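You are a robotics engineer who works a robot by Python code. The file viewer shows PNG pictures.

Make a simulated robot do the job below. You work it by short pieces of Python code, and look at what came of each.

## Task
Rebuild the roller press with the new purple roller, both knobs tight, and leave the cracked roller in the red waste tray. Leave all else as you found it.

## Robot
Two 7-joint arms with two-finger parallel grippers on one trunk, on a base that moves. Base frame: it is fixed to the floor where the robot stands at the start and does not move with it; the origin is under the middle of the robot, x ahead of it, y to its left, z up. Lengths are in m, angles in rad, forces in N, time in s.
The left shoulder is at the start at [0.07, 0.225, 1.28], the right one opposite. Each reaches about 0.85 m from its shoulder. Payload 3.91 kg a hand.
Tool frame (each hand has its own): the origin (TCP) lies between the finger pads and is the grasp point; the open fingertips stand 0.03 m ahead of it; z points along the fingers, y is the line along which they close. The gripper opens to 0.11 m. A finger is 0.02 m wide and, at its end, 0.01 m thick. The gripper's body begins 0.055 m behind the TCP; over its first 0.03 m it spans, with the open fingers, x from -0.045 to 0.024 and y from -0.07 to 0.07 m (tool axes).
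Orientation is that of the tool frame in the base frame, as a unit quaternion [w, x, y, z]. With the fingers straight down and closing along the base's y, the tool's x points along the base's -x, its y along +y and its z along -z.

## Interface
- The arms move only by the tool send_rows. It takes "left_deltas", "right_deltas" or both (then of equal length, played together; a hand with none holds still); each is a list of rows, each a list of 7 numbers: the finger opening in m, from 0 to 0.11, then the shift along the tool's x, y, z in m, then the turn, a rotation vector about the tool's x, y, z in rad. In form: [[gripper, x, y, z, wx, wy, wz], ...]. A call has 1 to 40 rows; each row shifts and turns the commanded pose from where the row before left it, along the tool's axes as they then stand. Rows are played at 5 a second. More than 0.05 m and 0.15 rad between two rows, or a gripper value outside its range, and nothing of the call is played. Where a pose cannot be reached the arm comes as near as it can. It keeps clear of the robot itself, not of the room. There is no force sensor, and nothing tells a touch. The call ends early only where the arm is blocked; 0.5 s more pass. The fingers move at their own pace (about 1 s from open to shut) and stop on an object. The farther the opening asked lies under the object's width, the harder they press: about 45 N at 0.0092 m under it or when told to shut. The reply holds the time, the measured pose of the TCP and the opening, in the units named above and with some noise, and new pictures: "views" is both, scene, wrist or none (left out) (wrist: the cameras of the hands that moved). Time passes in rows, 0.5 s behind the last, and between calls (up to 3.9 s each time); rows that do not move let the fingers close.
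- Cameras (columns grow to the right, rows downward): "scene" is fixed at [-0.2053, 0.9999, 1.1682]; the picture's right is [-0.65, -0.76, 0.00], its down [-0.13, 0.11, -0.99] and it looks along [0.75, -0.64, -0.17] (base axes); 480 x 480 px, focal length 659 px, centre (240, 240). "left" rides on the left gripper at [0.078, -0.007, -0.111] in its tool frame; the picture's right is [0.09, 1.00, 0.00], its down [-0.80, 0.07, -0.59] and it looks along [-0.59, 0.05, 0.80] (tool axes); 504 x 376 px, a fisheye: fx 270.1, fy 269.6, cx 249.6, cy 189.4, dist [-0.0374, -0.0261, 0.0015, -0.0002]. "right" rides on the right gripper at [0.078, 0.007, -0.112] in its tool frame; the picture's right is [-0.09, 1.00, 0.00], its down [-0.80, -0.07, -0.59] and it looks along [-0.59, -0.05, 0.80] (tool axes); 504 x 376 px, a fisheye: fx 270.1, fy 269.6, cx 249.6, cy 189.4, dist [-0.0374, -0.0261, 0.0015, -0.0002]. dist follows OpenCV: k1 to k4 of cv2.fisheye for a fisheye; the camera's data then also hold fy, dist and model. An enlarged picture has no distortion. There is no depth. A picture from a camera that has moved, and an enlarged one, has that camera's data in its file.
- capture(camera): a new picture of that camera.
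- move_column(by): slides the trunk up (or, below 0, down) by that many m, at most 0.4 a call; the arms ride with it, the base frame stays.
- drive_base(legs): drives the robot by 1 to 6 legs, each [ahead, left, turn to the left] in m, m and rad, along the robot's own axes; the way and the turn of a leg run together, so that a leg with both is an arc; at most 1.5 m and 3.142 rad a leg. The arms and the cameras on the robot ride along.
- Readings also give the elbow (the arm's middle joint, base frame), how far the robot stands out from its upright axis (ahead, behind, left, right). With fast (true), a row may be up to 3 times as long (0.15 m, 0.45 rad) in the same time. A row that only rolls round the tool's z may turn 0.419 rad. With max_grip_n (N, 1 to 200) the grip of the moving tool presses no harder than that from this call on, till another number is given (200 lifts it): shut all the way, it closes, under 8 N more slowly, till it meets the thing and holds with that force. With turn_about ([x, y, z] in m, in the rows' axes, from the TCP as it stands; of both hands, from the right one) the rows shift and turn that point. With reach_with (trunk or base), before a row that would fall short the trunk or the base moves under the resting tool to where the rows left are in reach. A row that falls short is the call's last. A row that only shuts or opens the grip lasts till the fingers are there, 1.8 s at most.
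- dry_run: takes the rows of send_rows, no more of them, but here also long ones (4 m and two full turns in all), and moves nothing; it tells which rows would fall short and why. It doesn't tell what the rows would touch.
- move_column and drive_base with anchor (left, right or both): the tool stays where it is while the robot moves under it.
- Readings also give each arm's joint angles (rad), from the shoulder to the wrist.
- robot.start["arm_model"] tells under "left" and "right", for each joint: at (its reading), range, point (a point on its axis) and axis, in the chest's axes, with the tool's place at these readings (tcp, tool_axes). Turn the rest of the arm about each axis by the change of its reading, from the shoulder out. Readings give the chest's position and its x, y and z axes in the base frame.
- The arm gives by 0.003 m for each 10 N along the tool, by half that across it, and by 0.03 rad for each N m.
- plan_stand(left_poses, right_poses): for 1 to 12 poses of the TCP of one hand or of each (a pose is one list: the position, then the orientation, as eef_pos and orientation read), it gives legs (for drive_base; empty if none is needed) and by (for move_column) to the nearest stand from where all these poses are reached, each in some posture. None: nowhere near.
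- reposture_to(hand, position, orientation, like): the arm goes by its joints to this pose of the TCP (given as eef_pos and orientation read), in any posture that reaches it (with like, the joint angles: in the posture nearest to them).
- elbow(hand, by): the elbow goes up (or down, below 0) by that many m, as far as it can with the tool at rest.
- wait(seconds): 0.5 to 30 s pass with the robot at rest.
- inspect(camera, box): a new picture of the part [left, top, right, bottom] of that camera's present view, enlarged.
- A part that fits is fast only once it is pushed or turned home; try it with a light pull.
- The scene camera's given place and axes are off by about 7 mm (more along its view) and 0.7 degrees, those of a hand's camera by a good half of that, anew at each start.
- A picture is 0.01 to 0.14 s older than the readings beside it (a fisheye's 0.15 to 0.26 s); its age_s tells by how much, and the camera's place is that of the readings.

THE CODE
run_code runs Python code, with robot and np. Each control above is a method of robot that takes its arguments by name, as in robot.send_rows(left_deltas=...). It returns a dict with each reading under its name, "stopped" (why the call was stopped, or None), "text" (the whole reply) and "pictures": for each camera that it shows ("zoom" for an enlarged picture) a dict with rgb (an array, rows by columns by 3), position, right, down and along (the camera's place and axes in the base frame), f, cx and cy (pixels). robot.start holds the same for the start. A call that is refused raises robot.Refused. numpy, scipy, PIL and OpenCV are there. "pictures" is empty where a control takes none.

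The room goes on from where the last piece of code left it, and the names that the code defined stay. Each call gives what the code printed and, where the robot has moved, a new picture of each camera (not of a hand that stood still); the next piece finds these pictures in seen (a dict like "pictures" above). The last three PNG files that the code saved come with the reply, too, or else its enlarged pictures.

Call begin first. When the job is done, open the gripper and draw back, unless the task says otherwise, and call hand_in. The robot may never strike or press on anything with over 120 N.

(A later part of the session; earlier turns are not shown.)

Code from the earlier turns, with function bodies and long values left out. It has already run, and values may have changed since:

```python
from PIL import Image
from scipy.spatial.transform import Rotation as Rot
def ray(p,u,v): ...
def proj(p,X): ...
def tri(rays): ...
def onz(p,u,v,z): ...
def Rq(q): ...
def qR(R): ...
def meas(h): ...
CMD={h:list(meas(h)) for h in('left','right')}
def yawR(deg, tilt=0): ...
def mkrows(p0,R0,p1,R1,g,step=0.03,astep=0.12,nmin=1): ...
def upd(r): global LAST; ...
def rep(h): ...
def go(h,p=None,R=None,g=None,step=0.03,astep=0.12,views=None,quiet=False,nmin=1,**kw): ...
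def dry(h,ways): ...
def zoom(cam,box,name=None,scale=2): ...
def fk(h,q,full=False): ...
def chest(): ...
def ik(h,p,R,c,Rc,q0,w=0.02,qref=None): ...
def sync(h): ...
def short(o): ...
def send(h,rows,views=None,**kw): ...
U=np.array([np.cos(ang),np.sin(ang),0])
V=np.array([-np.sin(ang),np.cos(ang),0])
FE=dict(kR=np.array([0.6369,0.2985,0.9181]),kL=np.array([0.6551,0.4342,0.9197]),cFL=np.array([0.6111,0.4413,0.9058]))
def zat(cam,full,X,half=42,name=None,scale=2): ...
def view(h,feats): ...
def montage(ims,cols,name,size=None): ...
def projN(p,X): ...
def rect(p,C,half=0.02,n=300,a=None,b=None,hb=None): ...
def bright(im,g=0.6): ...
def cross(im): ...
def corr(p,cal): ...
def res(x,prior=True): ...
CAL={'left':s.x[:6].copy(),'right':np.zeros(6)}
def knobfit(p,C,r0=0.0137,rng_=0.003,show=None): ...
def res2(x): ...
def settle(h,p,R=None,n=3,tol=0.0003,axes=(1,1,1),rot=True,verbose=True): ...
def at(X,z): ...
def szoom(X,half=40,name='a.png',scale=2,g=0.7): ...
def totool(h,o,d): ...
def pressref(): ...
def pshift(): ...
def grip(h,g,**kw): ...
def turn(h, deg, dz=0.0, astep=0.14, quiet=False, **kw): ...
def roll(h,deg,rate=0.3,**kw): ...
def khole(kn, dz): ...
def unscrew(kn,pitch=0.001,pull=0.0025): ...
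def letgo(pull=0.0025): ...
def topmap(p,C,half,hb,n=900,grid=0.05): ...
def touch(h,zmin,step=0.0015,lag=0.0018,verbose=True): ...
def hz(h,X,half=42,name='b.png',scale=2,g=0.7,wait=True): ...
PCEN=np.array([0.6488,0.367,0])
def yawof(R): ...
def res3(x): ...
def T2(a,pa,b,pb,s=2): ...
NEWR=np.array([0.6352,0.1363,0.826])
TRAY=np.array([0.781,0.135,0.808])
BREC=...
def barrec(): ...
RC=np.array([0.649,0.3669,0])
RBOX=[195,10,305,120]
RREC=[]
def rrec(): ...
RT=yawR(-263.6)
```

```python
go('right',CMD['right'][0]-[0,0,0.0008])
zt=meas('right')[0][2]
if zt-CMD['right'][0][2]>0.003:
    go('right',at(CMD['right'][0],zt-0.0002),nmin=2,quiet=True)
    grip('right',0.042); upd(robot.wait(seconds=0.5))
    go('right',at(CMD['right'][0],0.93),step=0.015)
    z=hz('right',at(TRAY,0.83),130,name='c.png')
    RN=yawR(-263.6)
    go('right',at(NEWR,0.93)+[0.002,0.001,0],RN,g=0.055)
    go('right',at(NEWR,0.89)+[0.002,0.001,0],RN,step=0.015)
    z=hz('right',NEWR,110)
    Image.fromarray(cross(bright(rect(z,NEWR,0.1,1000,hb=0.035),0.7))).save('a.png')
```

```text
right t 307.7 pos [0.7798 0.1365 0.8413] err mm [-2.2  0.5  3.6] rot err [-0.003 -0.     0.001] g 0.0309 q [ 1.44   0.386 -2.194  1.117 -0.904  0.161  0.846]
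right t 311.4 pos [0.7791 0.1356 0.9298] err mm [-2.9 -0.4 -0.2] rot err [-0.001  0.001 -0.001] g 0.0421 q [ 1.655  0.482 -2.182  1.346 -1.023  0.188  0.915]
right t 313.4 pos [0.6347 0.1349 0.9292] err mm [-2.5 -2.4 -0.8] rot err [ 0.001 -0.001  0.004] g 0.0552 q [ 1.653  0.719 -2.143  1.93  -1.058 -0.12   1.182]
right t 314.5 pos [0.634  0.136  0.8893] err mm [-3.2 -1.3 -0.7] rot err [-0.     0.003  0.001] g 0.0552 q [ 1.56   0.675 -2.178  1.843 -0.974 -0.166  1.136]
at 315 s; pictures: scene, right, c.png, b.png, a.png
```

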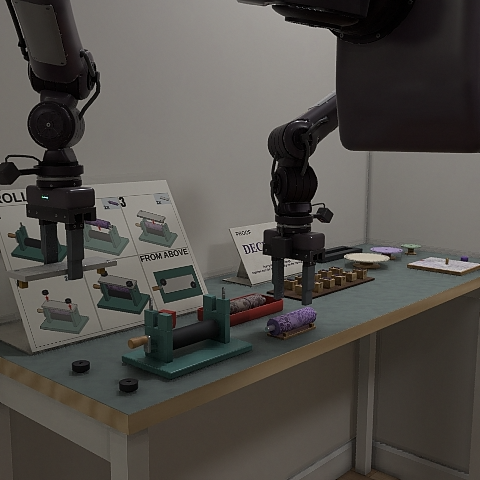

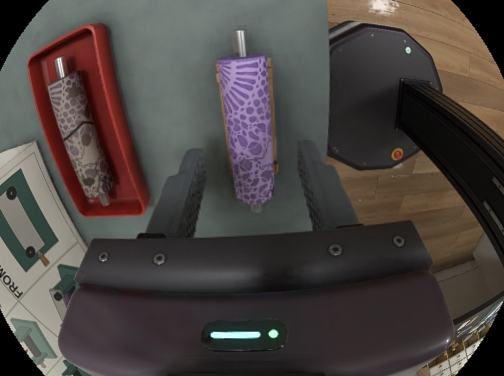

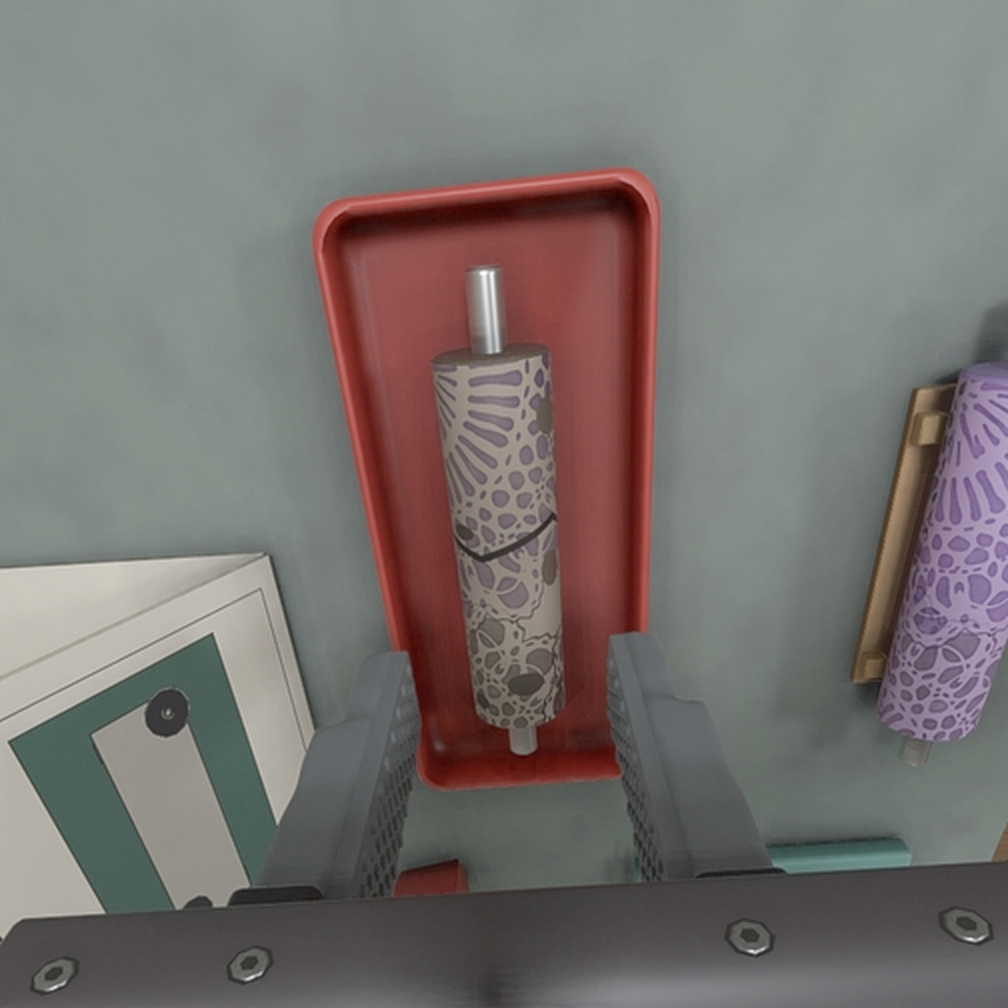

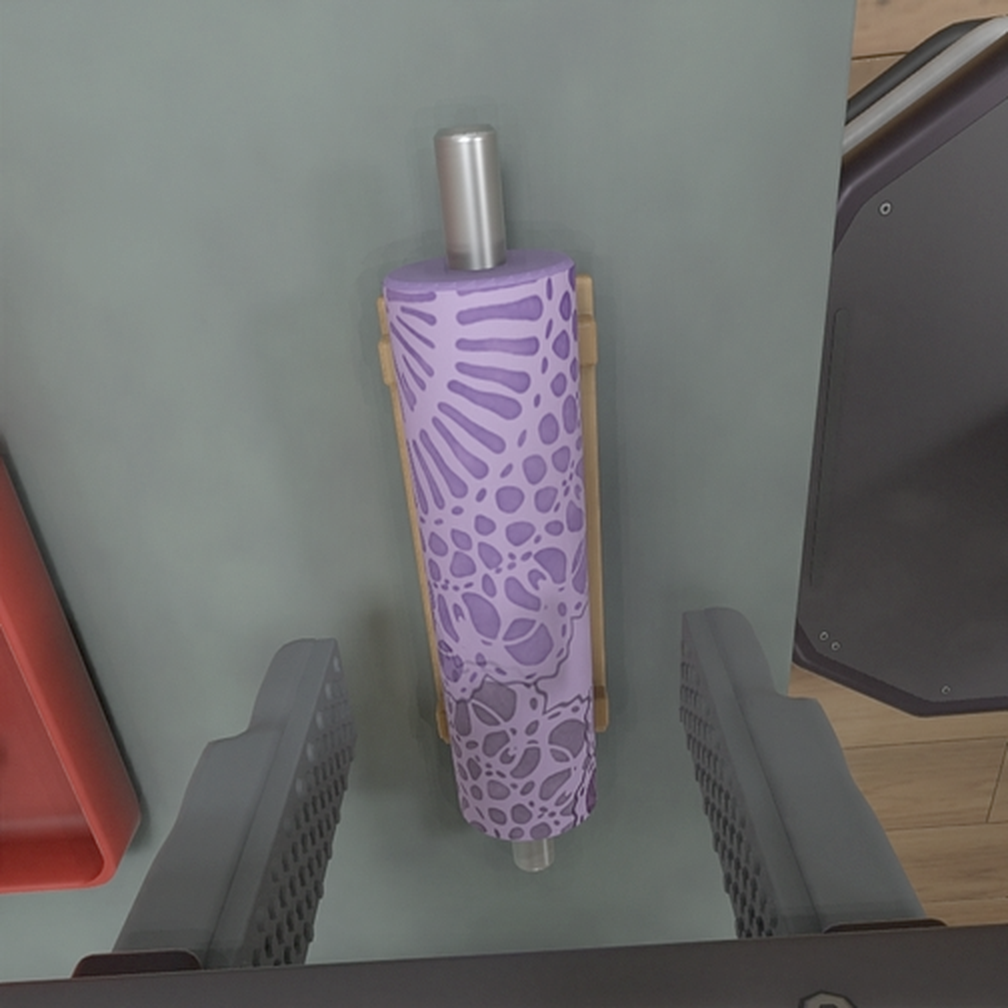

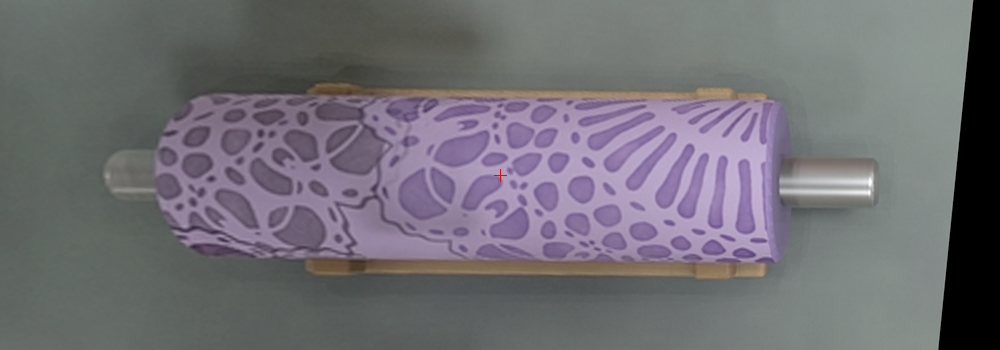

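```python
NEWR=NEWR-V*0.0008-U*0.0008; RN=yawR(-263.4)
go('right',at(NEWR,0.8408)+[0.002,0.0012,0],RN,step=0.01)
upd(robot.wait(seconds=0.5)); z=corr(zoom('right',RBOX),CAL['right'])
montage([bright(RREC[0][2]['rgb'],0.7),bright(z['rgb'],0.7),bright(((RREC[0][2]['rgb'].astype(int)+z['rgb'])//2).astype(np.uint8),0.7)],3,'a.png')
zs=szoom(at(NEWR,0.835),50,name='b.png')
```

```text
right t 316.4 pos [0.6343 0.1356 0.8411] err mm [-2.2 -1.   0.3] rot err [ 0.003  0.003 -0.002] g 0.0552 q [ 1.426  0.635 -2.168  1.719 -0.904 -0.211  1.065]
at 317 s; pictures: scene, right, a.png, b.png
```

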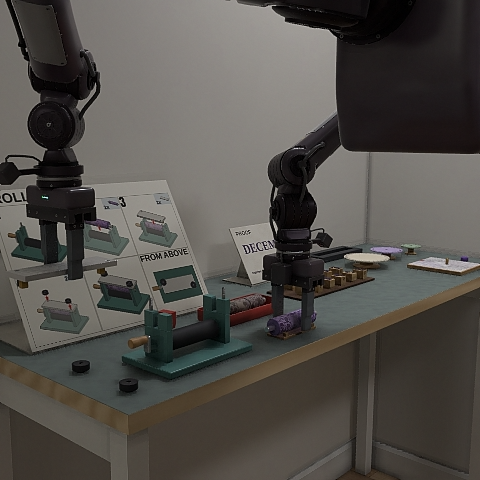

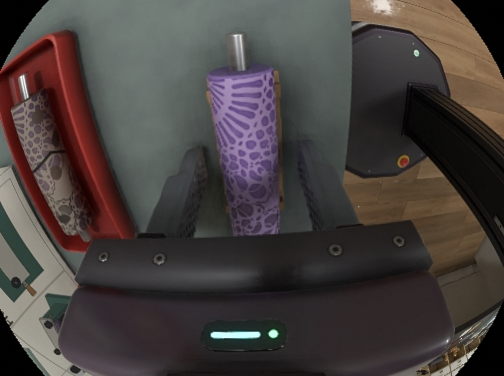

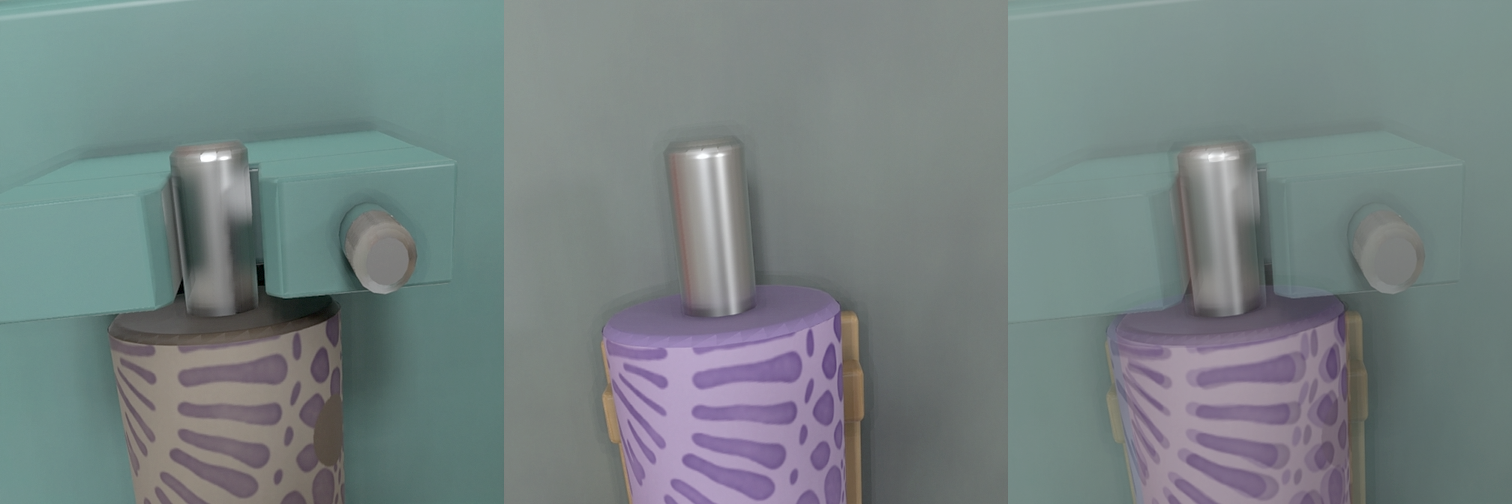

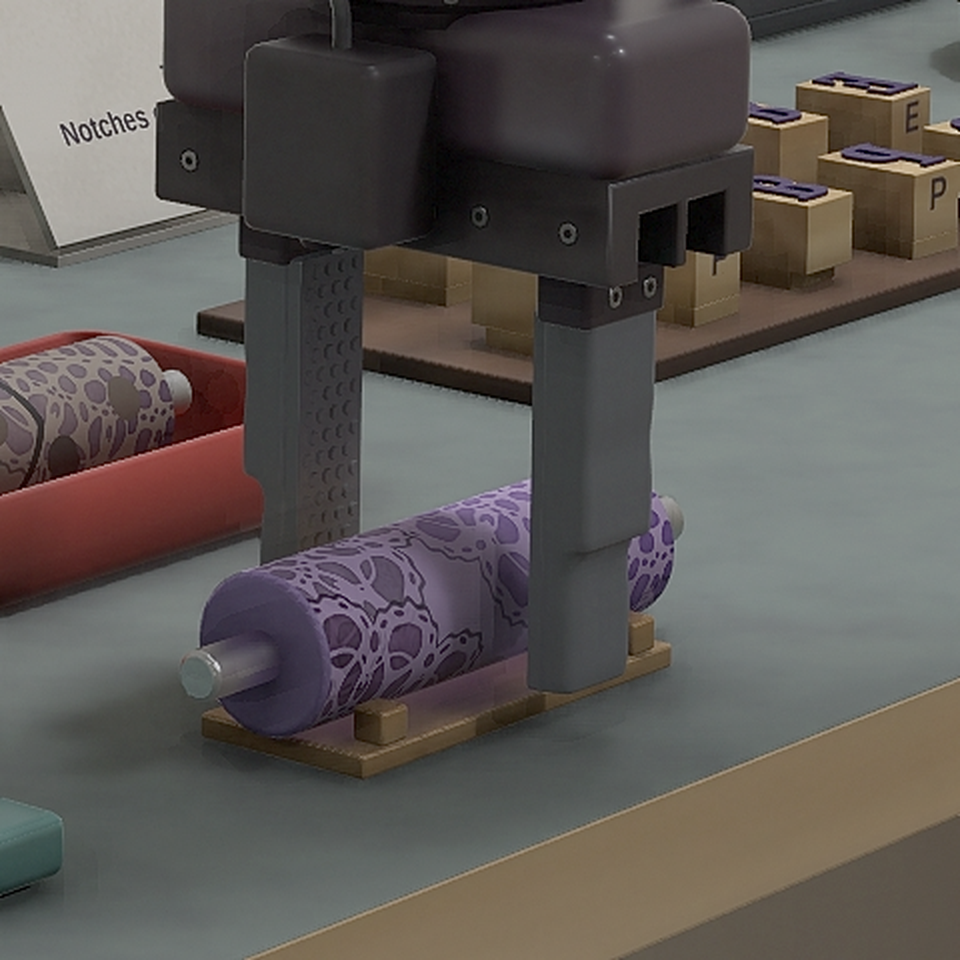

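```python
go('right',CMD['right'][0]+[0.0004,0,0.0018],nmin=2)
grip('right',0.0,max_grip_n=12); rep('right'); grip('right',0.0,max_grip_n=25)
go('right',CMD['right'][0]+[0,0,0.015],step=0.004)
go('right',at(CMD['right'][0],0.97),step=0.02)
upd(robot.wait(seconds=0.5)); z=corr(zoom('right',RBOX),CAL['right'])
montage([bright(RREC[4][2]['rgb'],0.7),bright(z['rgb'],0.7),bright(((RREC[4][2]['rgb'].astype(int)+z['rgb'])//2).astype(np.uint8),0.7)],3,'a.png')
```

```text
right t 317.5 pos [0.6345 0.1357 0.8416] err mm [-2.4 -0.9 -1. ] rot err [-0.     0.    -0.002] g 0.0552 q [ 1.429  0.639 -2.168  1.723 -0.906 -0.211  1.065]
right t 319.9 pos [0.6344 0.1356 0.8419] err mm [-2.5 -1.  -0.7] rot err [-0.001 -0.001 -0.002] g 0.0315 q [ 1.429  0.639 -2.166  1.724 -0.909 -0.216  1.065]
right t 321.5 pos [0.6335 0.1358 0.8579] err mm [-3.4 -0.8  0.3] rot err [-0.001 -0.001 -0.002] g 0.0313 q [ 1.459  0.66  -2.15   1.765 -0.944 -0.209  1.082]
right t 323.2 pos [0.6335 0.1364 0.9708] err mm [-3.4 -0.2  0.8] rot err [-0.001 -0.001 -0.002] g 0.0313 q [ 1.714  0.77  -2.053  2.005 -1.18  -0.07   1.213]
at 324 s; pictures: scene, right, a.png
```

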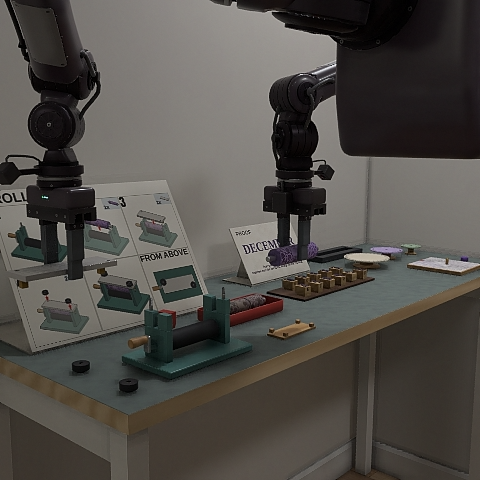

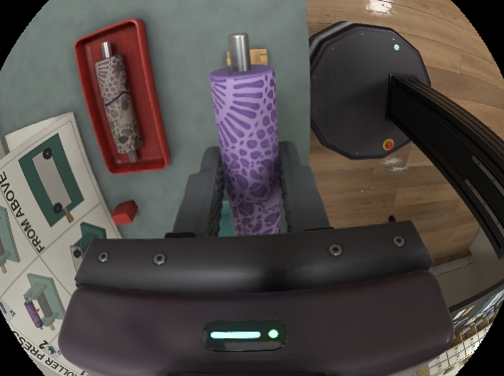

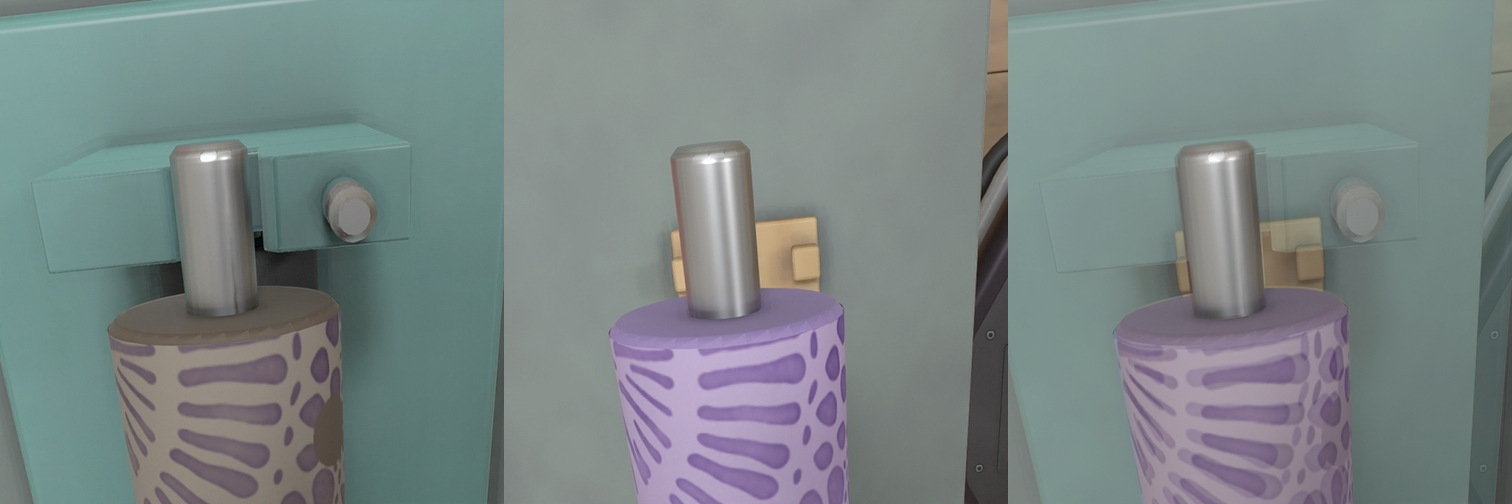

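```python
def cmp(a,b,name='a.png'):
    ims=[]
    for k in (2,3,4): ims+= [bright(a[k]['rgb'],0.7),bright(b[k]['rgb'],0.7),bright(((a[k]['rgb'].astype(int)+b[k]['rgb'])//2).astype(np.uint8),0.7)]
    montage(ims,3,name,(480,480))
go('right',at(RREC[4][1][0],0.97),RREC[4][1][1],step=0.025)
go('right',RREC[4][1][0],RREC[4][1][1],step=0.01)
d=rrec(); print(RREC[4][0][0]); cmp(RREC[4],d)
```

```text
right t 326.9 pos [0.6489 0.3663 0.9707] err mm [-2.2 -1.   0.7] rot err [-0.003 -0.003 -0.004] g 0.0313 q [ 1.606  0.023 -1.92   1.433 -1.23   0.075  1.435]
right t 328.3 pos [0.6488 0.3678 0.9277] err mm [-2.3  0.5 -0.1] rot err [-0.003 -0.003 -0.004] g 0.0313 q [ 1.524 -0.005 -1.97   1.361 -1.171  0.028  1.398]
right t 328.8 pos [0.6485 0.3679 0.928 ] err mm [-2.6  0.6  0.2] rot err [-0.003 -0.003 -0.004] g 0.0313 q [ 1.524 -0.005 -1.97   1.361 -1.171  0.028  1.398]
[0.6489 0.3672 0.9271]
at 329 s; pictures: scene, right, a.png
```

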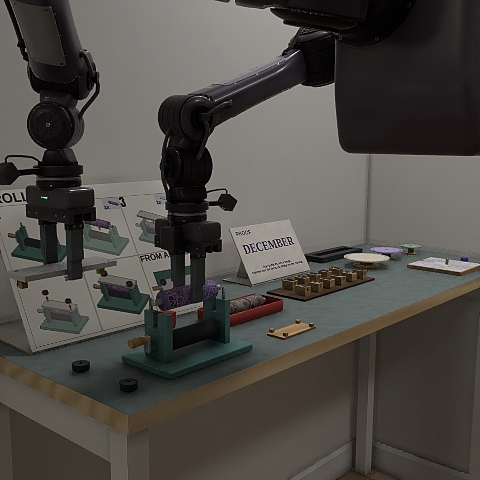

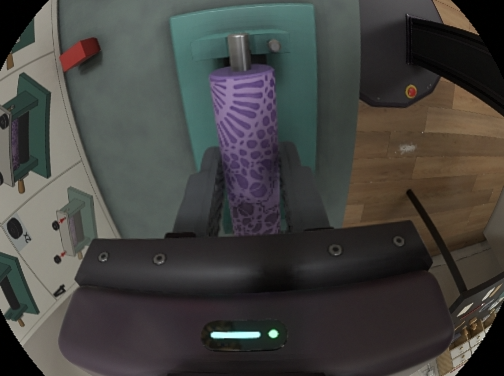

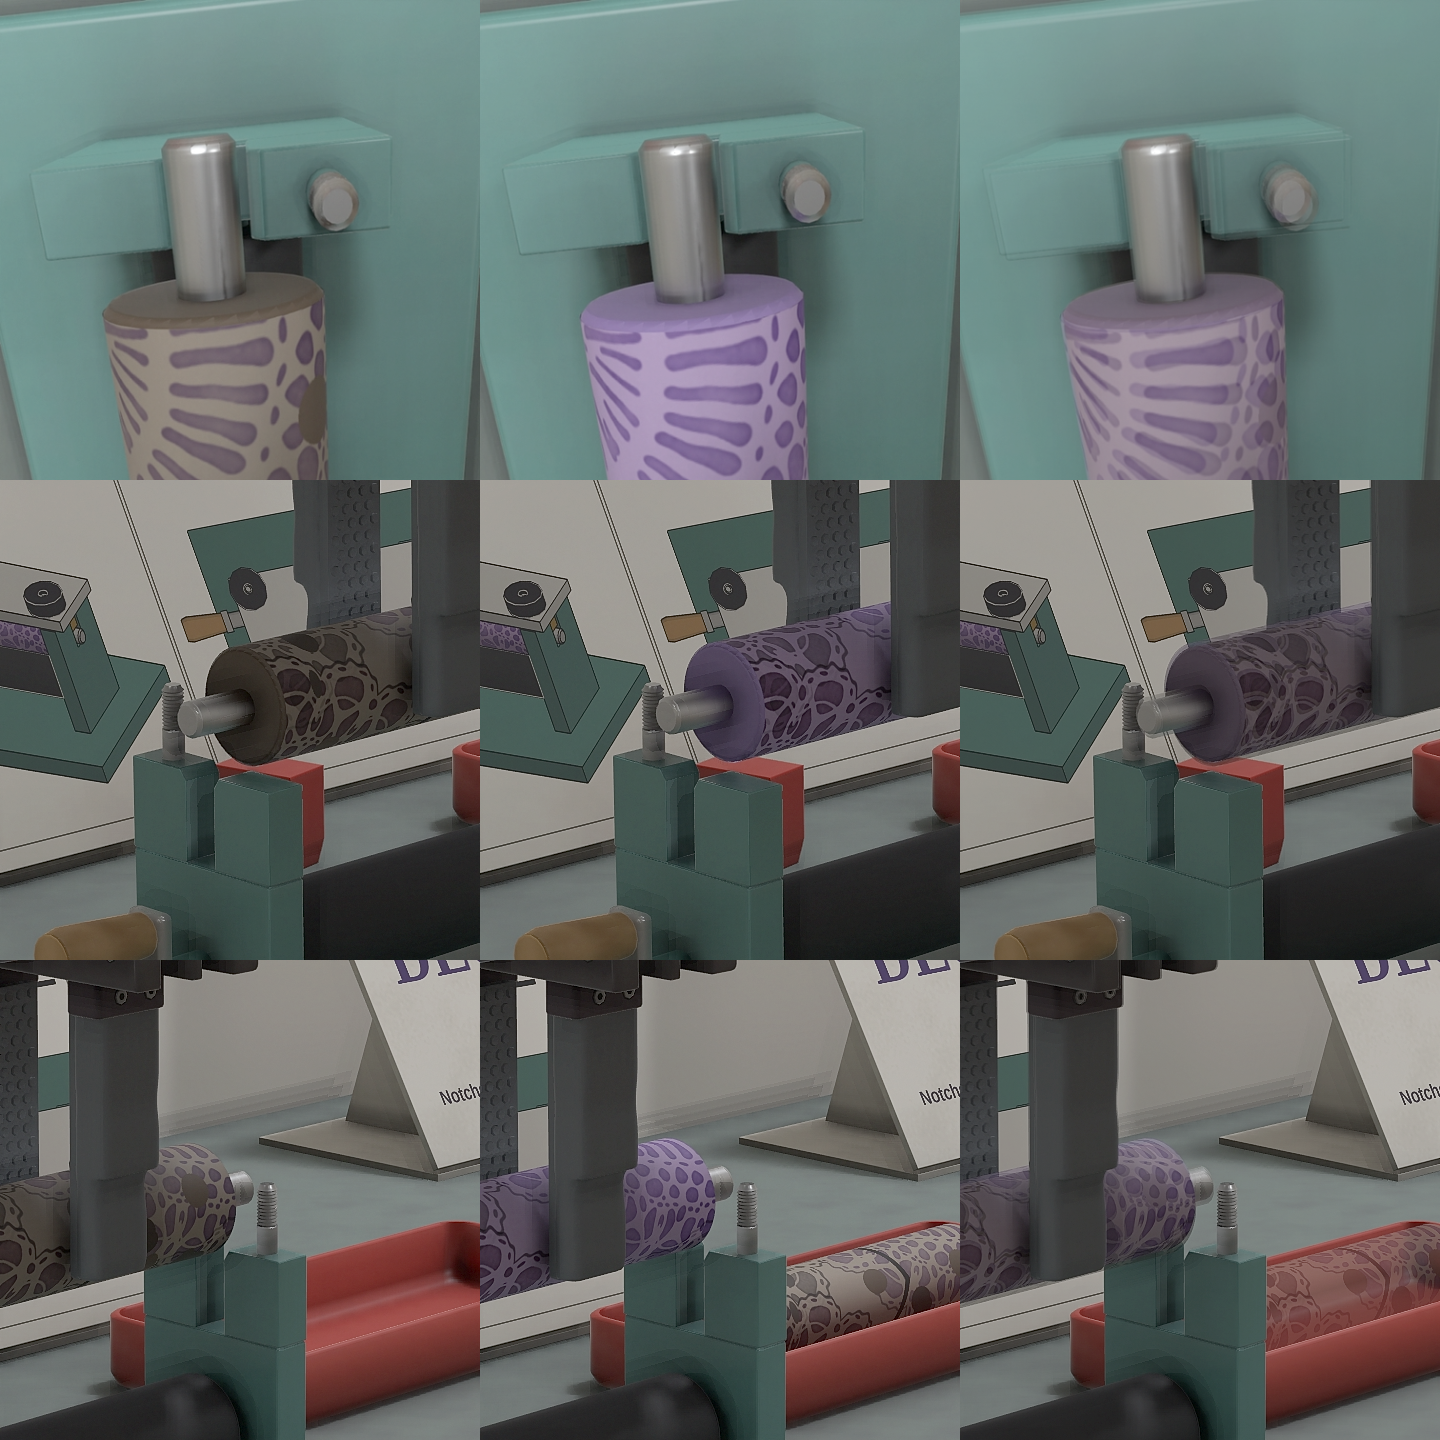

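```python
go('right',at(CMD['right'][0],0.9185)+[0.0003,-0.0006,0],Rot.from_euler('z',0.005)*CMD['right'][1],step=0.004)
t_=touch('right',0.905,step=0.003,lag=0.002); 
if not t_: t_=touch('right',0.886,step=0.0015,lag=0.0018)
d=rrec(); pshift(); cmp(RREC[0],d)
```

```text
right t 329.8 pos [0.6503 0.3687 0.9182] err mm [-1.1  2.  -0.3] rot err [-0.004 -0.002  0.004] g 0.0313 q [ 1.508 -0.012 -1.983  1.34  -1.157  0.024  1.379]
no touch [(0.9155, 0.9148), (0.9125, 0.9142), (0.9095, 0.9088), (0.9065, 0.9077)]
touch [(0.905, 0.9045), (0.9035, 0.9036), (0.902, 0.9031), (0.9005, 0.9009), (0.899, 0.8994), (0.8975, 0.8976), (0.896, 0.8949), (0.8945, 0.895), (0.893, 0.8937), (0.8915, 0.8924), (0.89, 0.8921)]
right t 338.1 pos [0.6484 0.3672 0.8921] err mm [-3.   0.5  2.1] rot err [-0.001  0.001 -0.002] g 0.0313 q [ 1.452 -0.031 -2.012  1.278 -1.119  0.003  1.351]
press shift in scene mm [(0.18, 0.13, 0.923), (-0.02, 0.03, 0.993)]
at 338 s; pictures: scene, right, a.png
```

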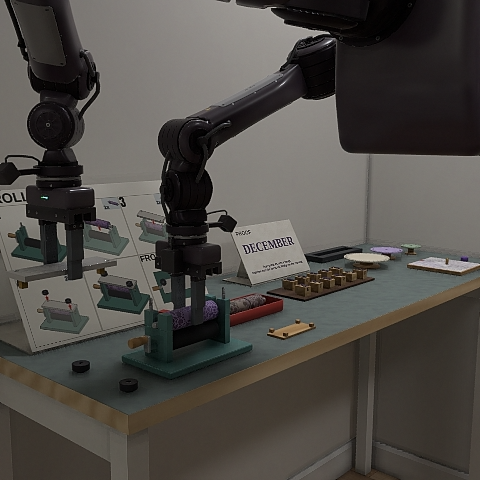

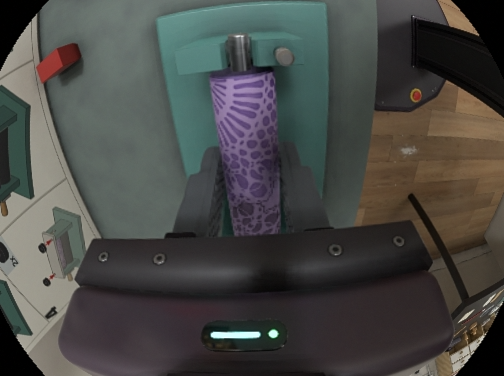

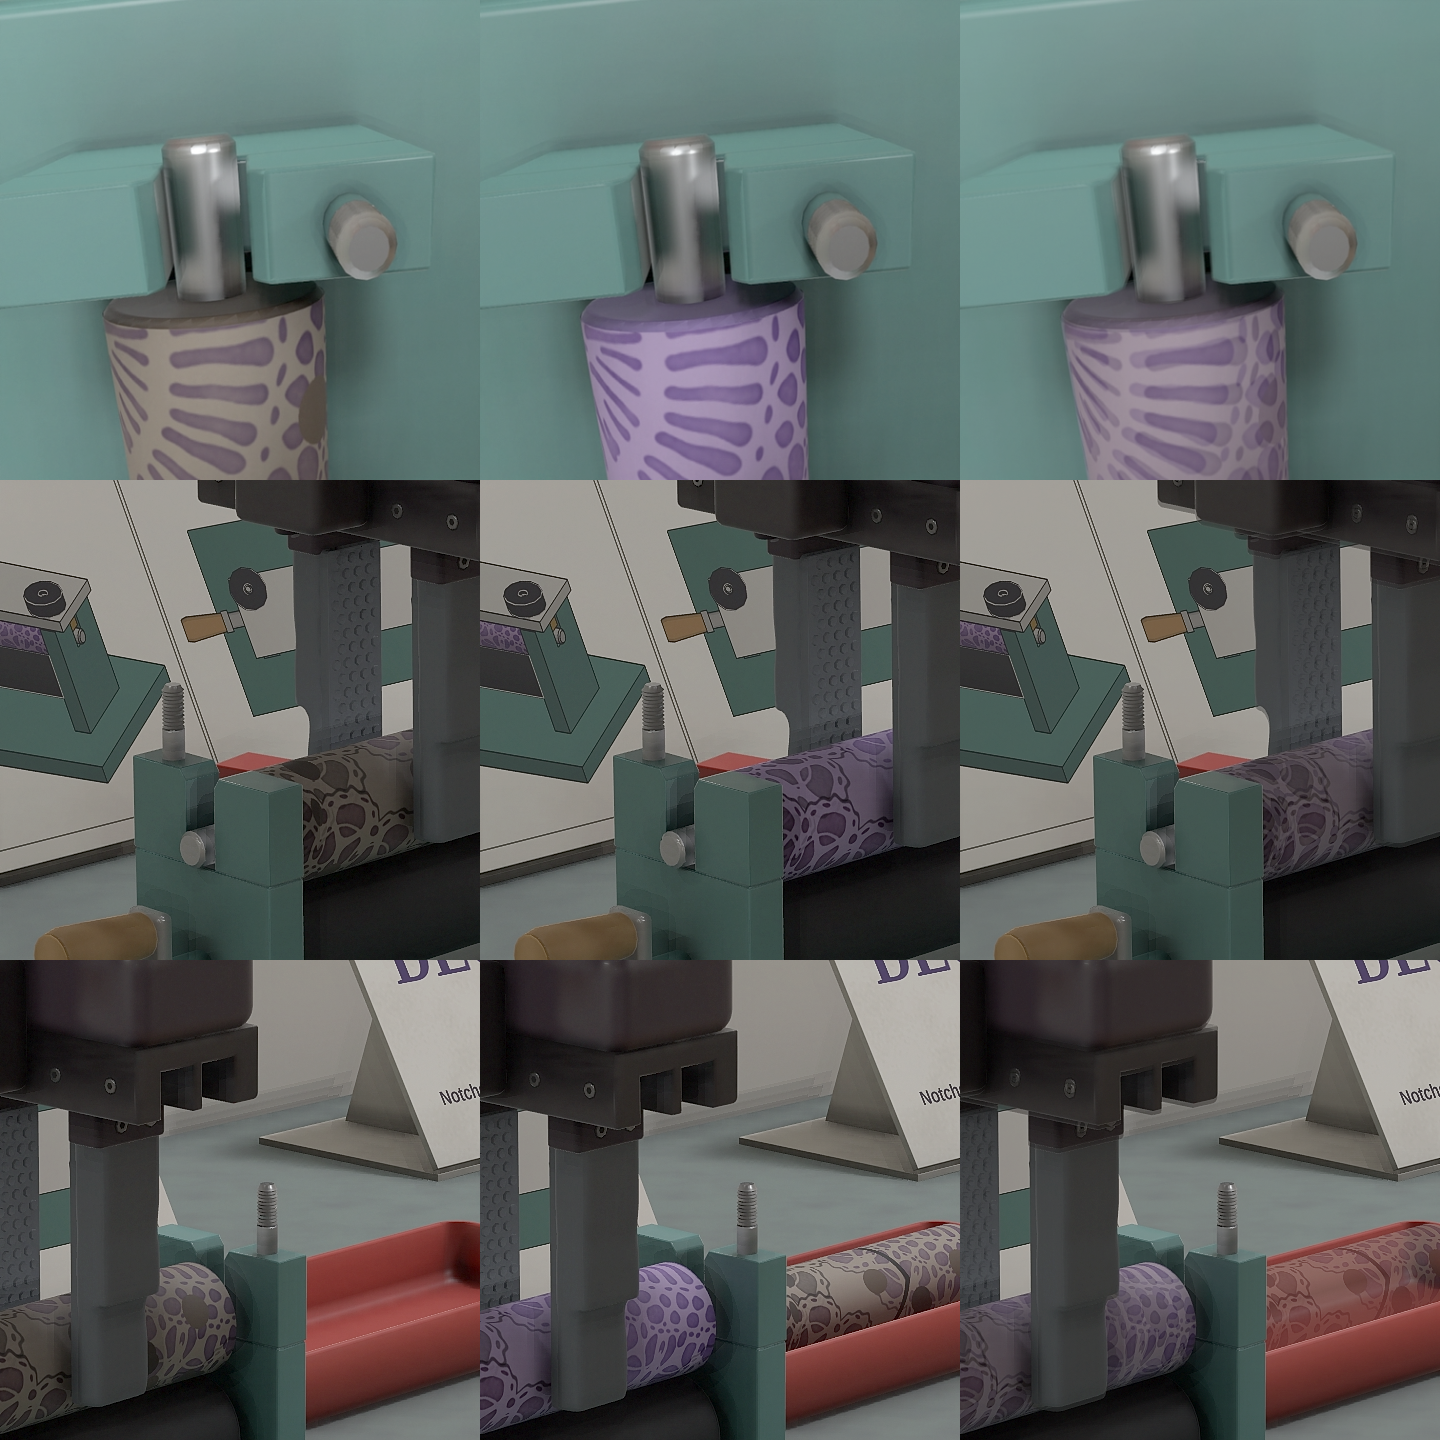

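```python
go('right',at(CMD['right'][0],0.8918)-[0.0007,0,0],nmin=2,quiet=True)
grip('right',0.055); upd(robot.wait(seconds=0.5))
go('right',at(CMD['right'][0],0.985),step=0.015)
z=hz('right',at(RC,0.885),100,name='c.png')
go('right',[0.64,0.06,1.02])
b=BREC[-1]
go('left',at(b[1][0],0.985),b[1][1],step=0.015)
go('left',b[1][0],b[1][1],step=0.008)
def brec():
    z0=hz('left',FE['kL']-[0,0,0.0136],name=None); rep('left')
    return (meas('left'),list(CMD['left']),z0,szoom(FE['kL']+[0,0,-0.005],name=None),szoom(FE['kR']+[0,0,-0.005],name=None))
BR=[(b[0],b[1],b[2],b[4],b[5]) for b in BREC]
d=brec(); print(BR[-1][0][0]); cmp(BR[-1],d)
```

```text
right t 342.0 pos [0.6472 0.367  0.9858] err mm [-3.5  0.3  0.8] rot err [-0.003 -0.    -0.   ] g 0.0549 q [ 1.669  0.024 -1.941  1.473 -1.215  0.127  1.463]
right t 345.6 pos [0.6379 0.058  1.0215] err mm [-2.1 -2.   1.5] rot err [-0.  0. -0.] g 0.0549 q [ 1.895  1.04  -2.112  2.096 -1.267  0.009  1.025]
left t 349.4 pos [0.65   0.3682 0.9834] err mm [ 1.1  2.1 -1.6] rot err [-0.     0.003 -0.002] g 0.0515 q [ 1.681  0.326 -1.963  1.693 -1.203  0.059  1.346]
left t 350.9 pos [0.6474 0.3691 0.9425] err mm [-1.5  3.  -0.5] rot err [-0.     0.003 -0.002] g 0.0515 q [ 1.6    0.298 -2.018  1.628 -1.131  0.003  1.314]
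left t 351.4 pos [0.6486 0.3681 0.9438] err mm [-0.3  2.   0.8] rot err [-0.001  0.001 -0.   ] g 0.0515 q [ 1.602  0.298 -2.018  1.628 -1.131  0.003  1.314]
[0.6478 0.3679 0.9433]
at 351 s; pictures: scene, right, left, c.png, a.png
```

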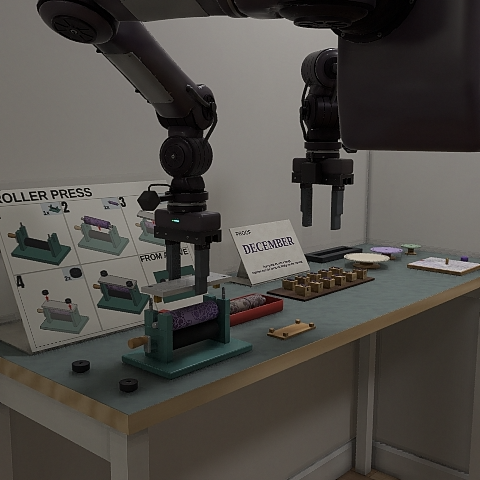

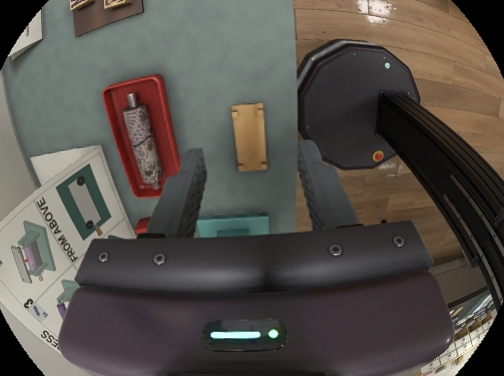

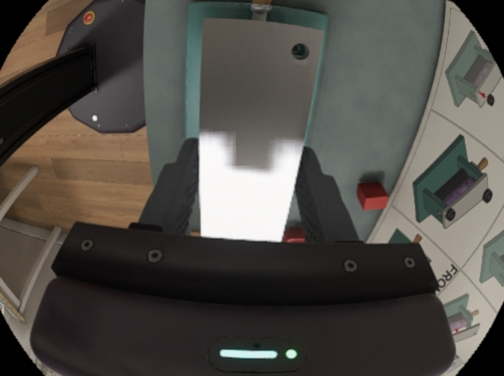

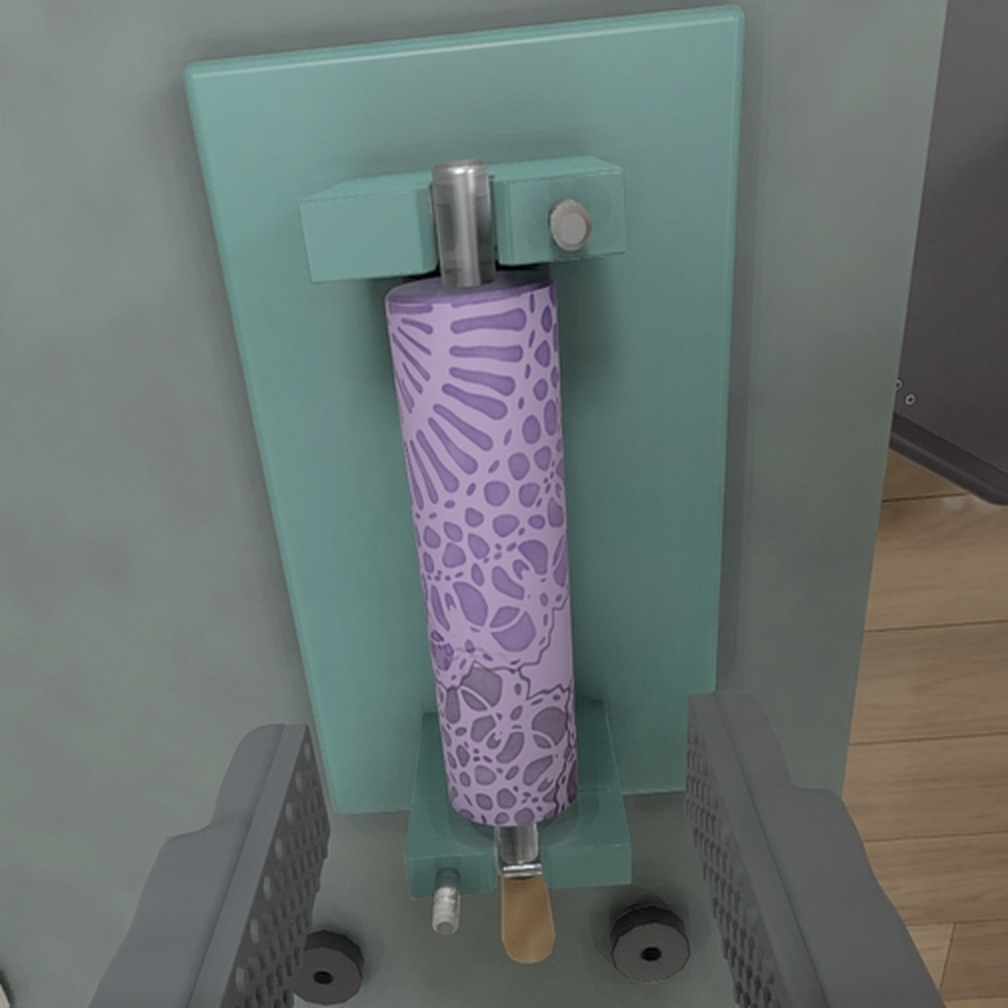

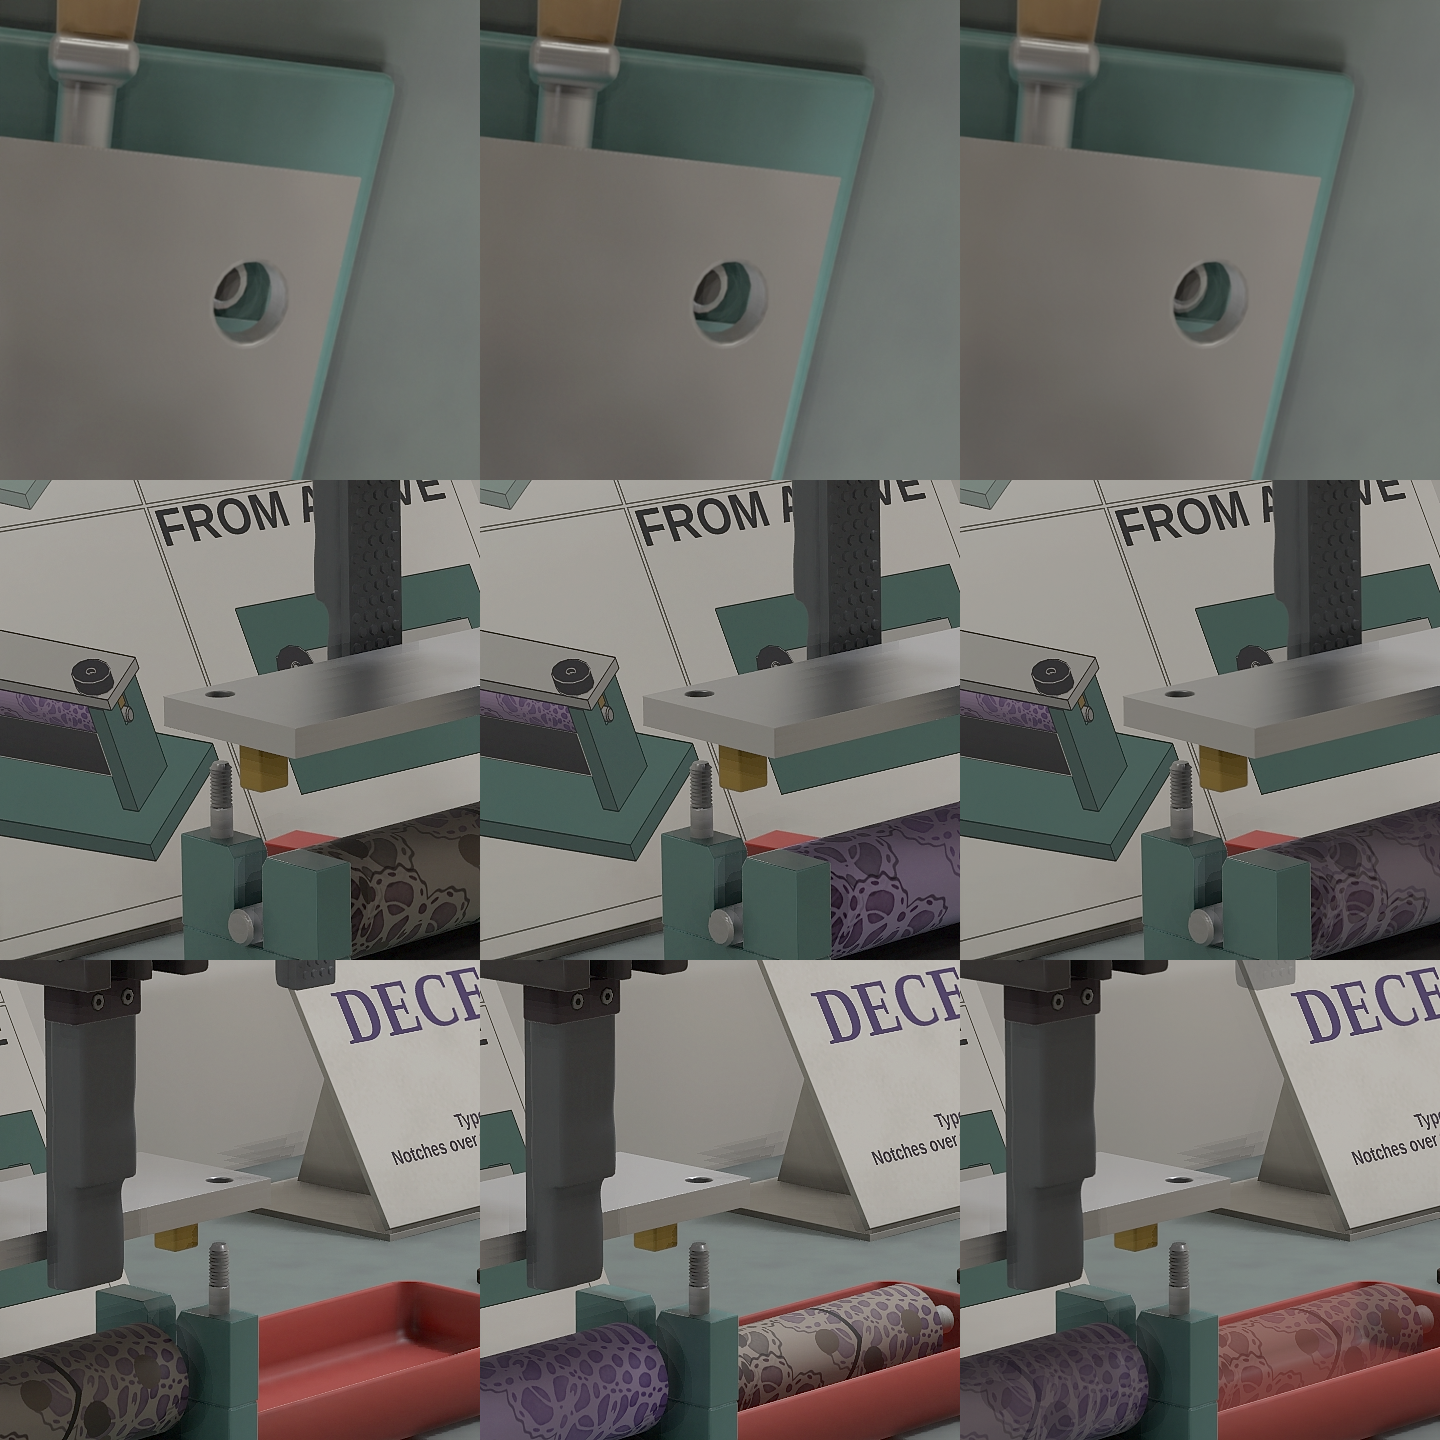

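```python
go('left',at(CMD['left'][0],0.937)+[0,-0.0004,0],step=0.003)
t_=touch('left',0.927,step=0.0015,lag=0.0026)
d=brec(); cmp(BR[2],d,'b.png')
if not t_:
    t_=touch('left',0.908,step=0.002,lag=0.0026)
    d=brec(); pshift(); cmp(BR[0],d)
```

```text
left t 352.3 pos [0.6488 0.3689 0.9373] err mm [-0.1  3.2  0.3] rot err [-0.001  0.001 -0.   ] g 0.0515 q [ 1.59   0.293 -2.023  1.616 -1.122 -0.003  1.309]
no touch [(0.9355, 0.9371), (0.934, 0.9333), (0.9325, 0.9333), (0.931, 0.9304), (0.9295, 0.9288), (0.928, 0.9288)]
left t 355.8 pos [0.6492 0.3676 0.9287] err mm [0.3 1.9 0.7] rot err [-0.     0.003 -0.   ] g 0.0515 q [ 1.569  0.286 -2.032  1.599 -1.108 -0.014  1.3  ]
touch [(0.926, 0.9257), (0.924, 0.9242), (0.922, 0.9214), (0.92, 0.9193), (0.918, 0.9174), (0.916, 0.9151), (0.914, 0.9141), (0.912, 0.9122), (0.91, 0.9121), (0.908, 0.9121)]
left t 361.3 pos [0.6486 0.3673 0.9121] err mm [-0.3  1.6  4.1] rot err [-0.003 -0.    -0.002] g 0.0515 q [ 1.536  0.272 -2.044  1.559 -1.087 -0.028  1.278]
press shift in scene mm [(-0.03, -0.02, 0.89), (-0.03, 0.08, 0.966)]
at 361 s; pictures: scene, left, b.png, a.png
```

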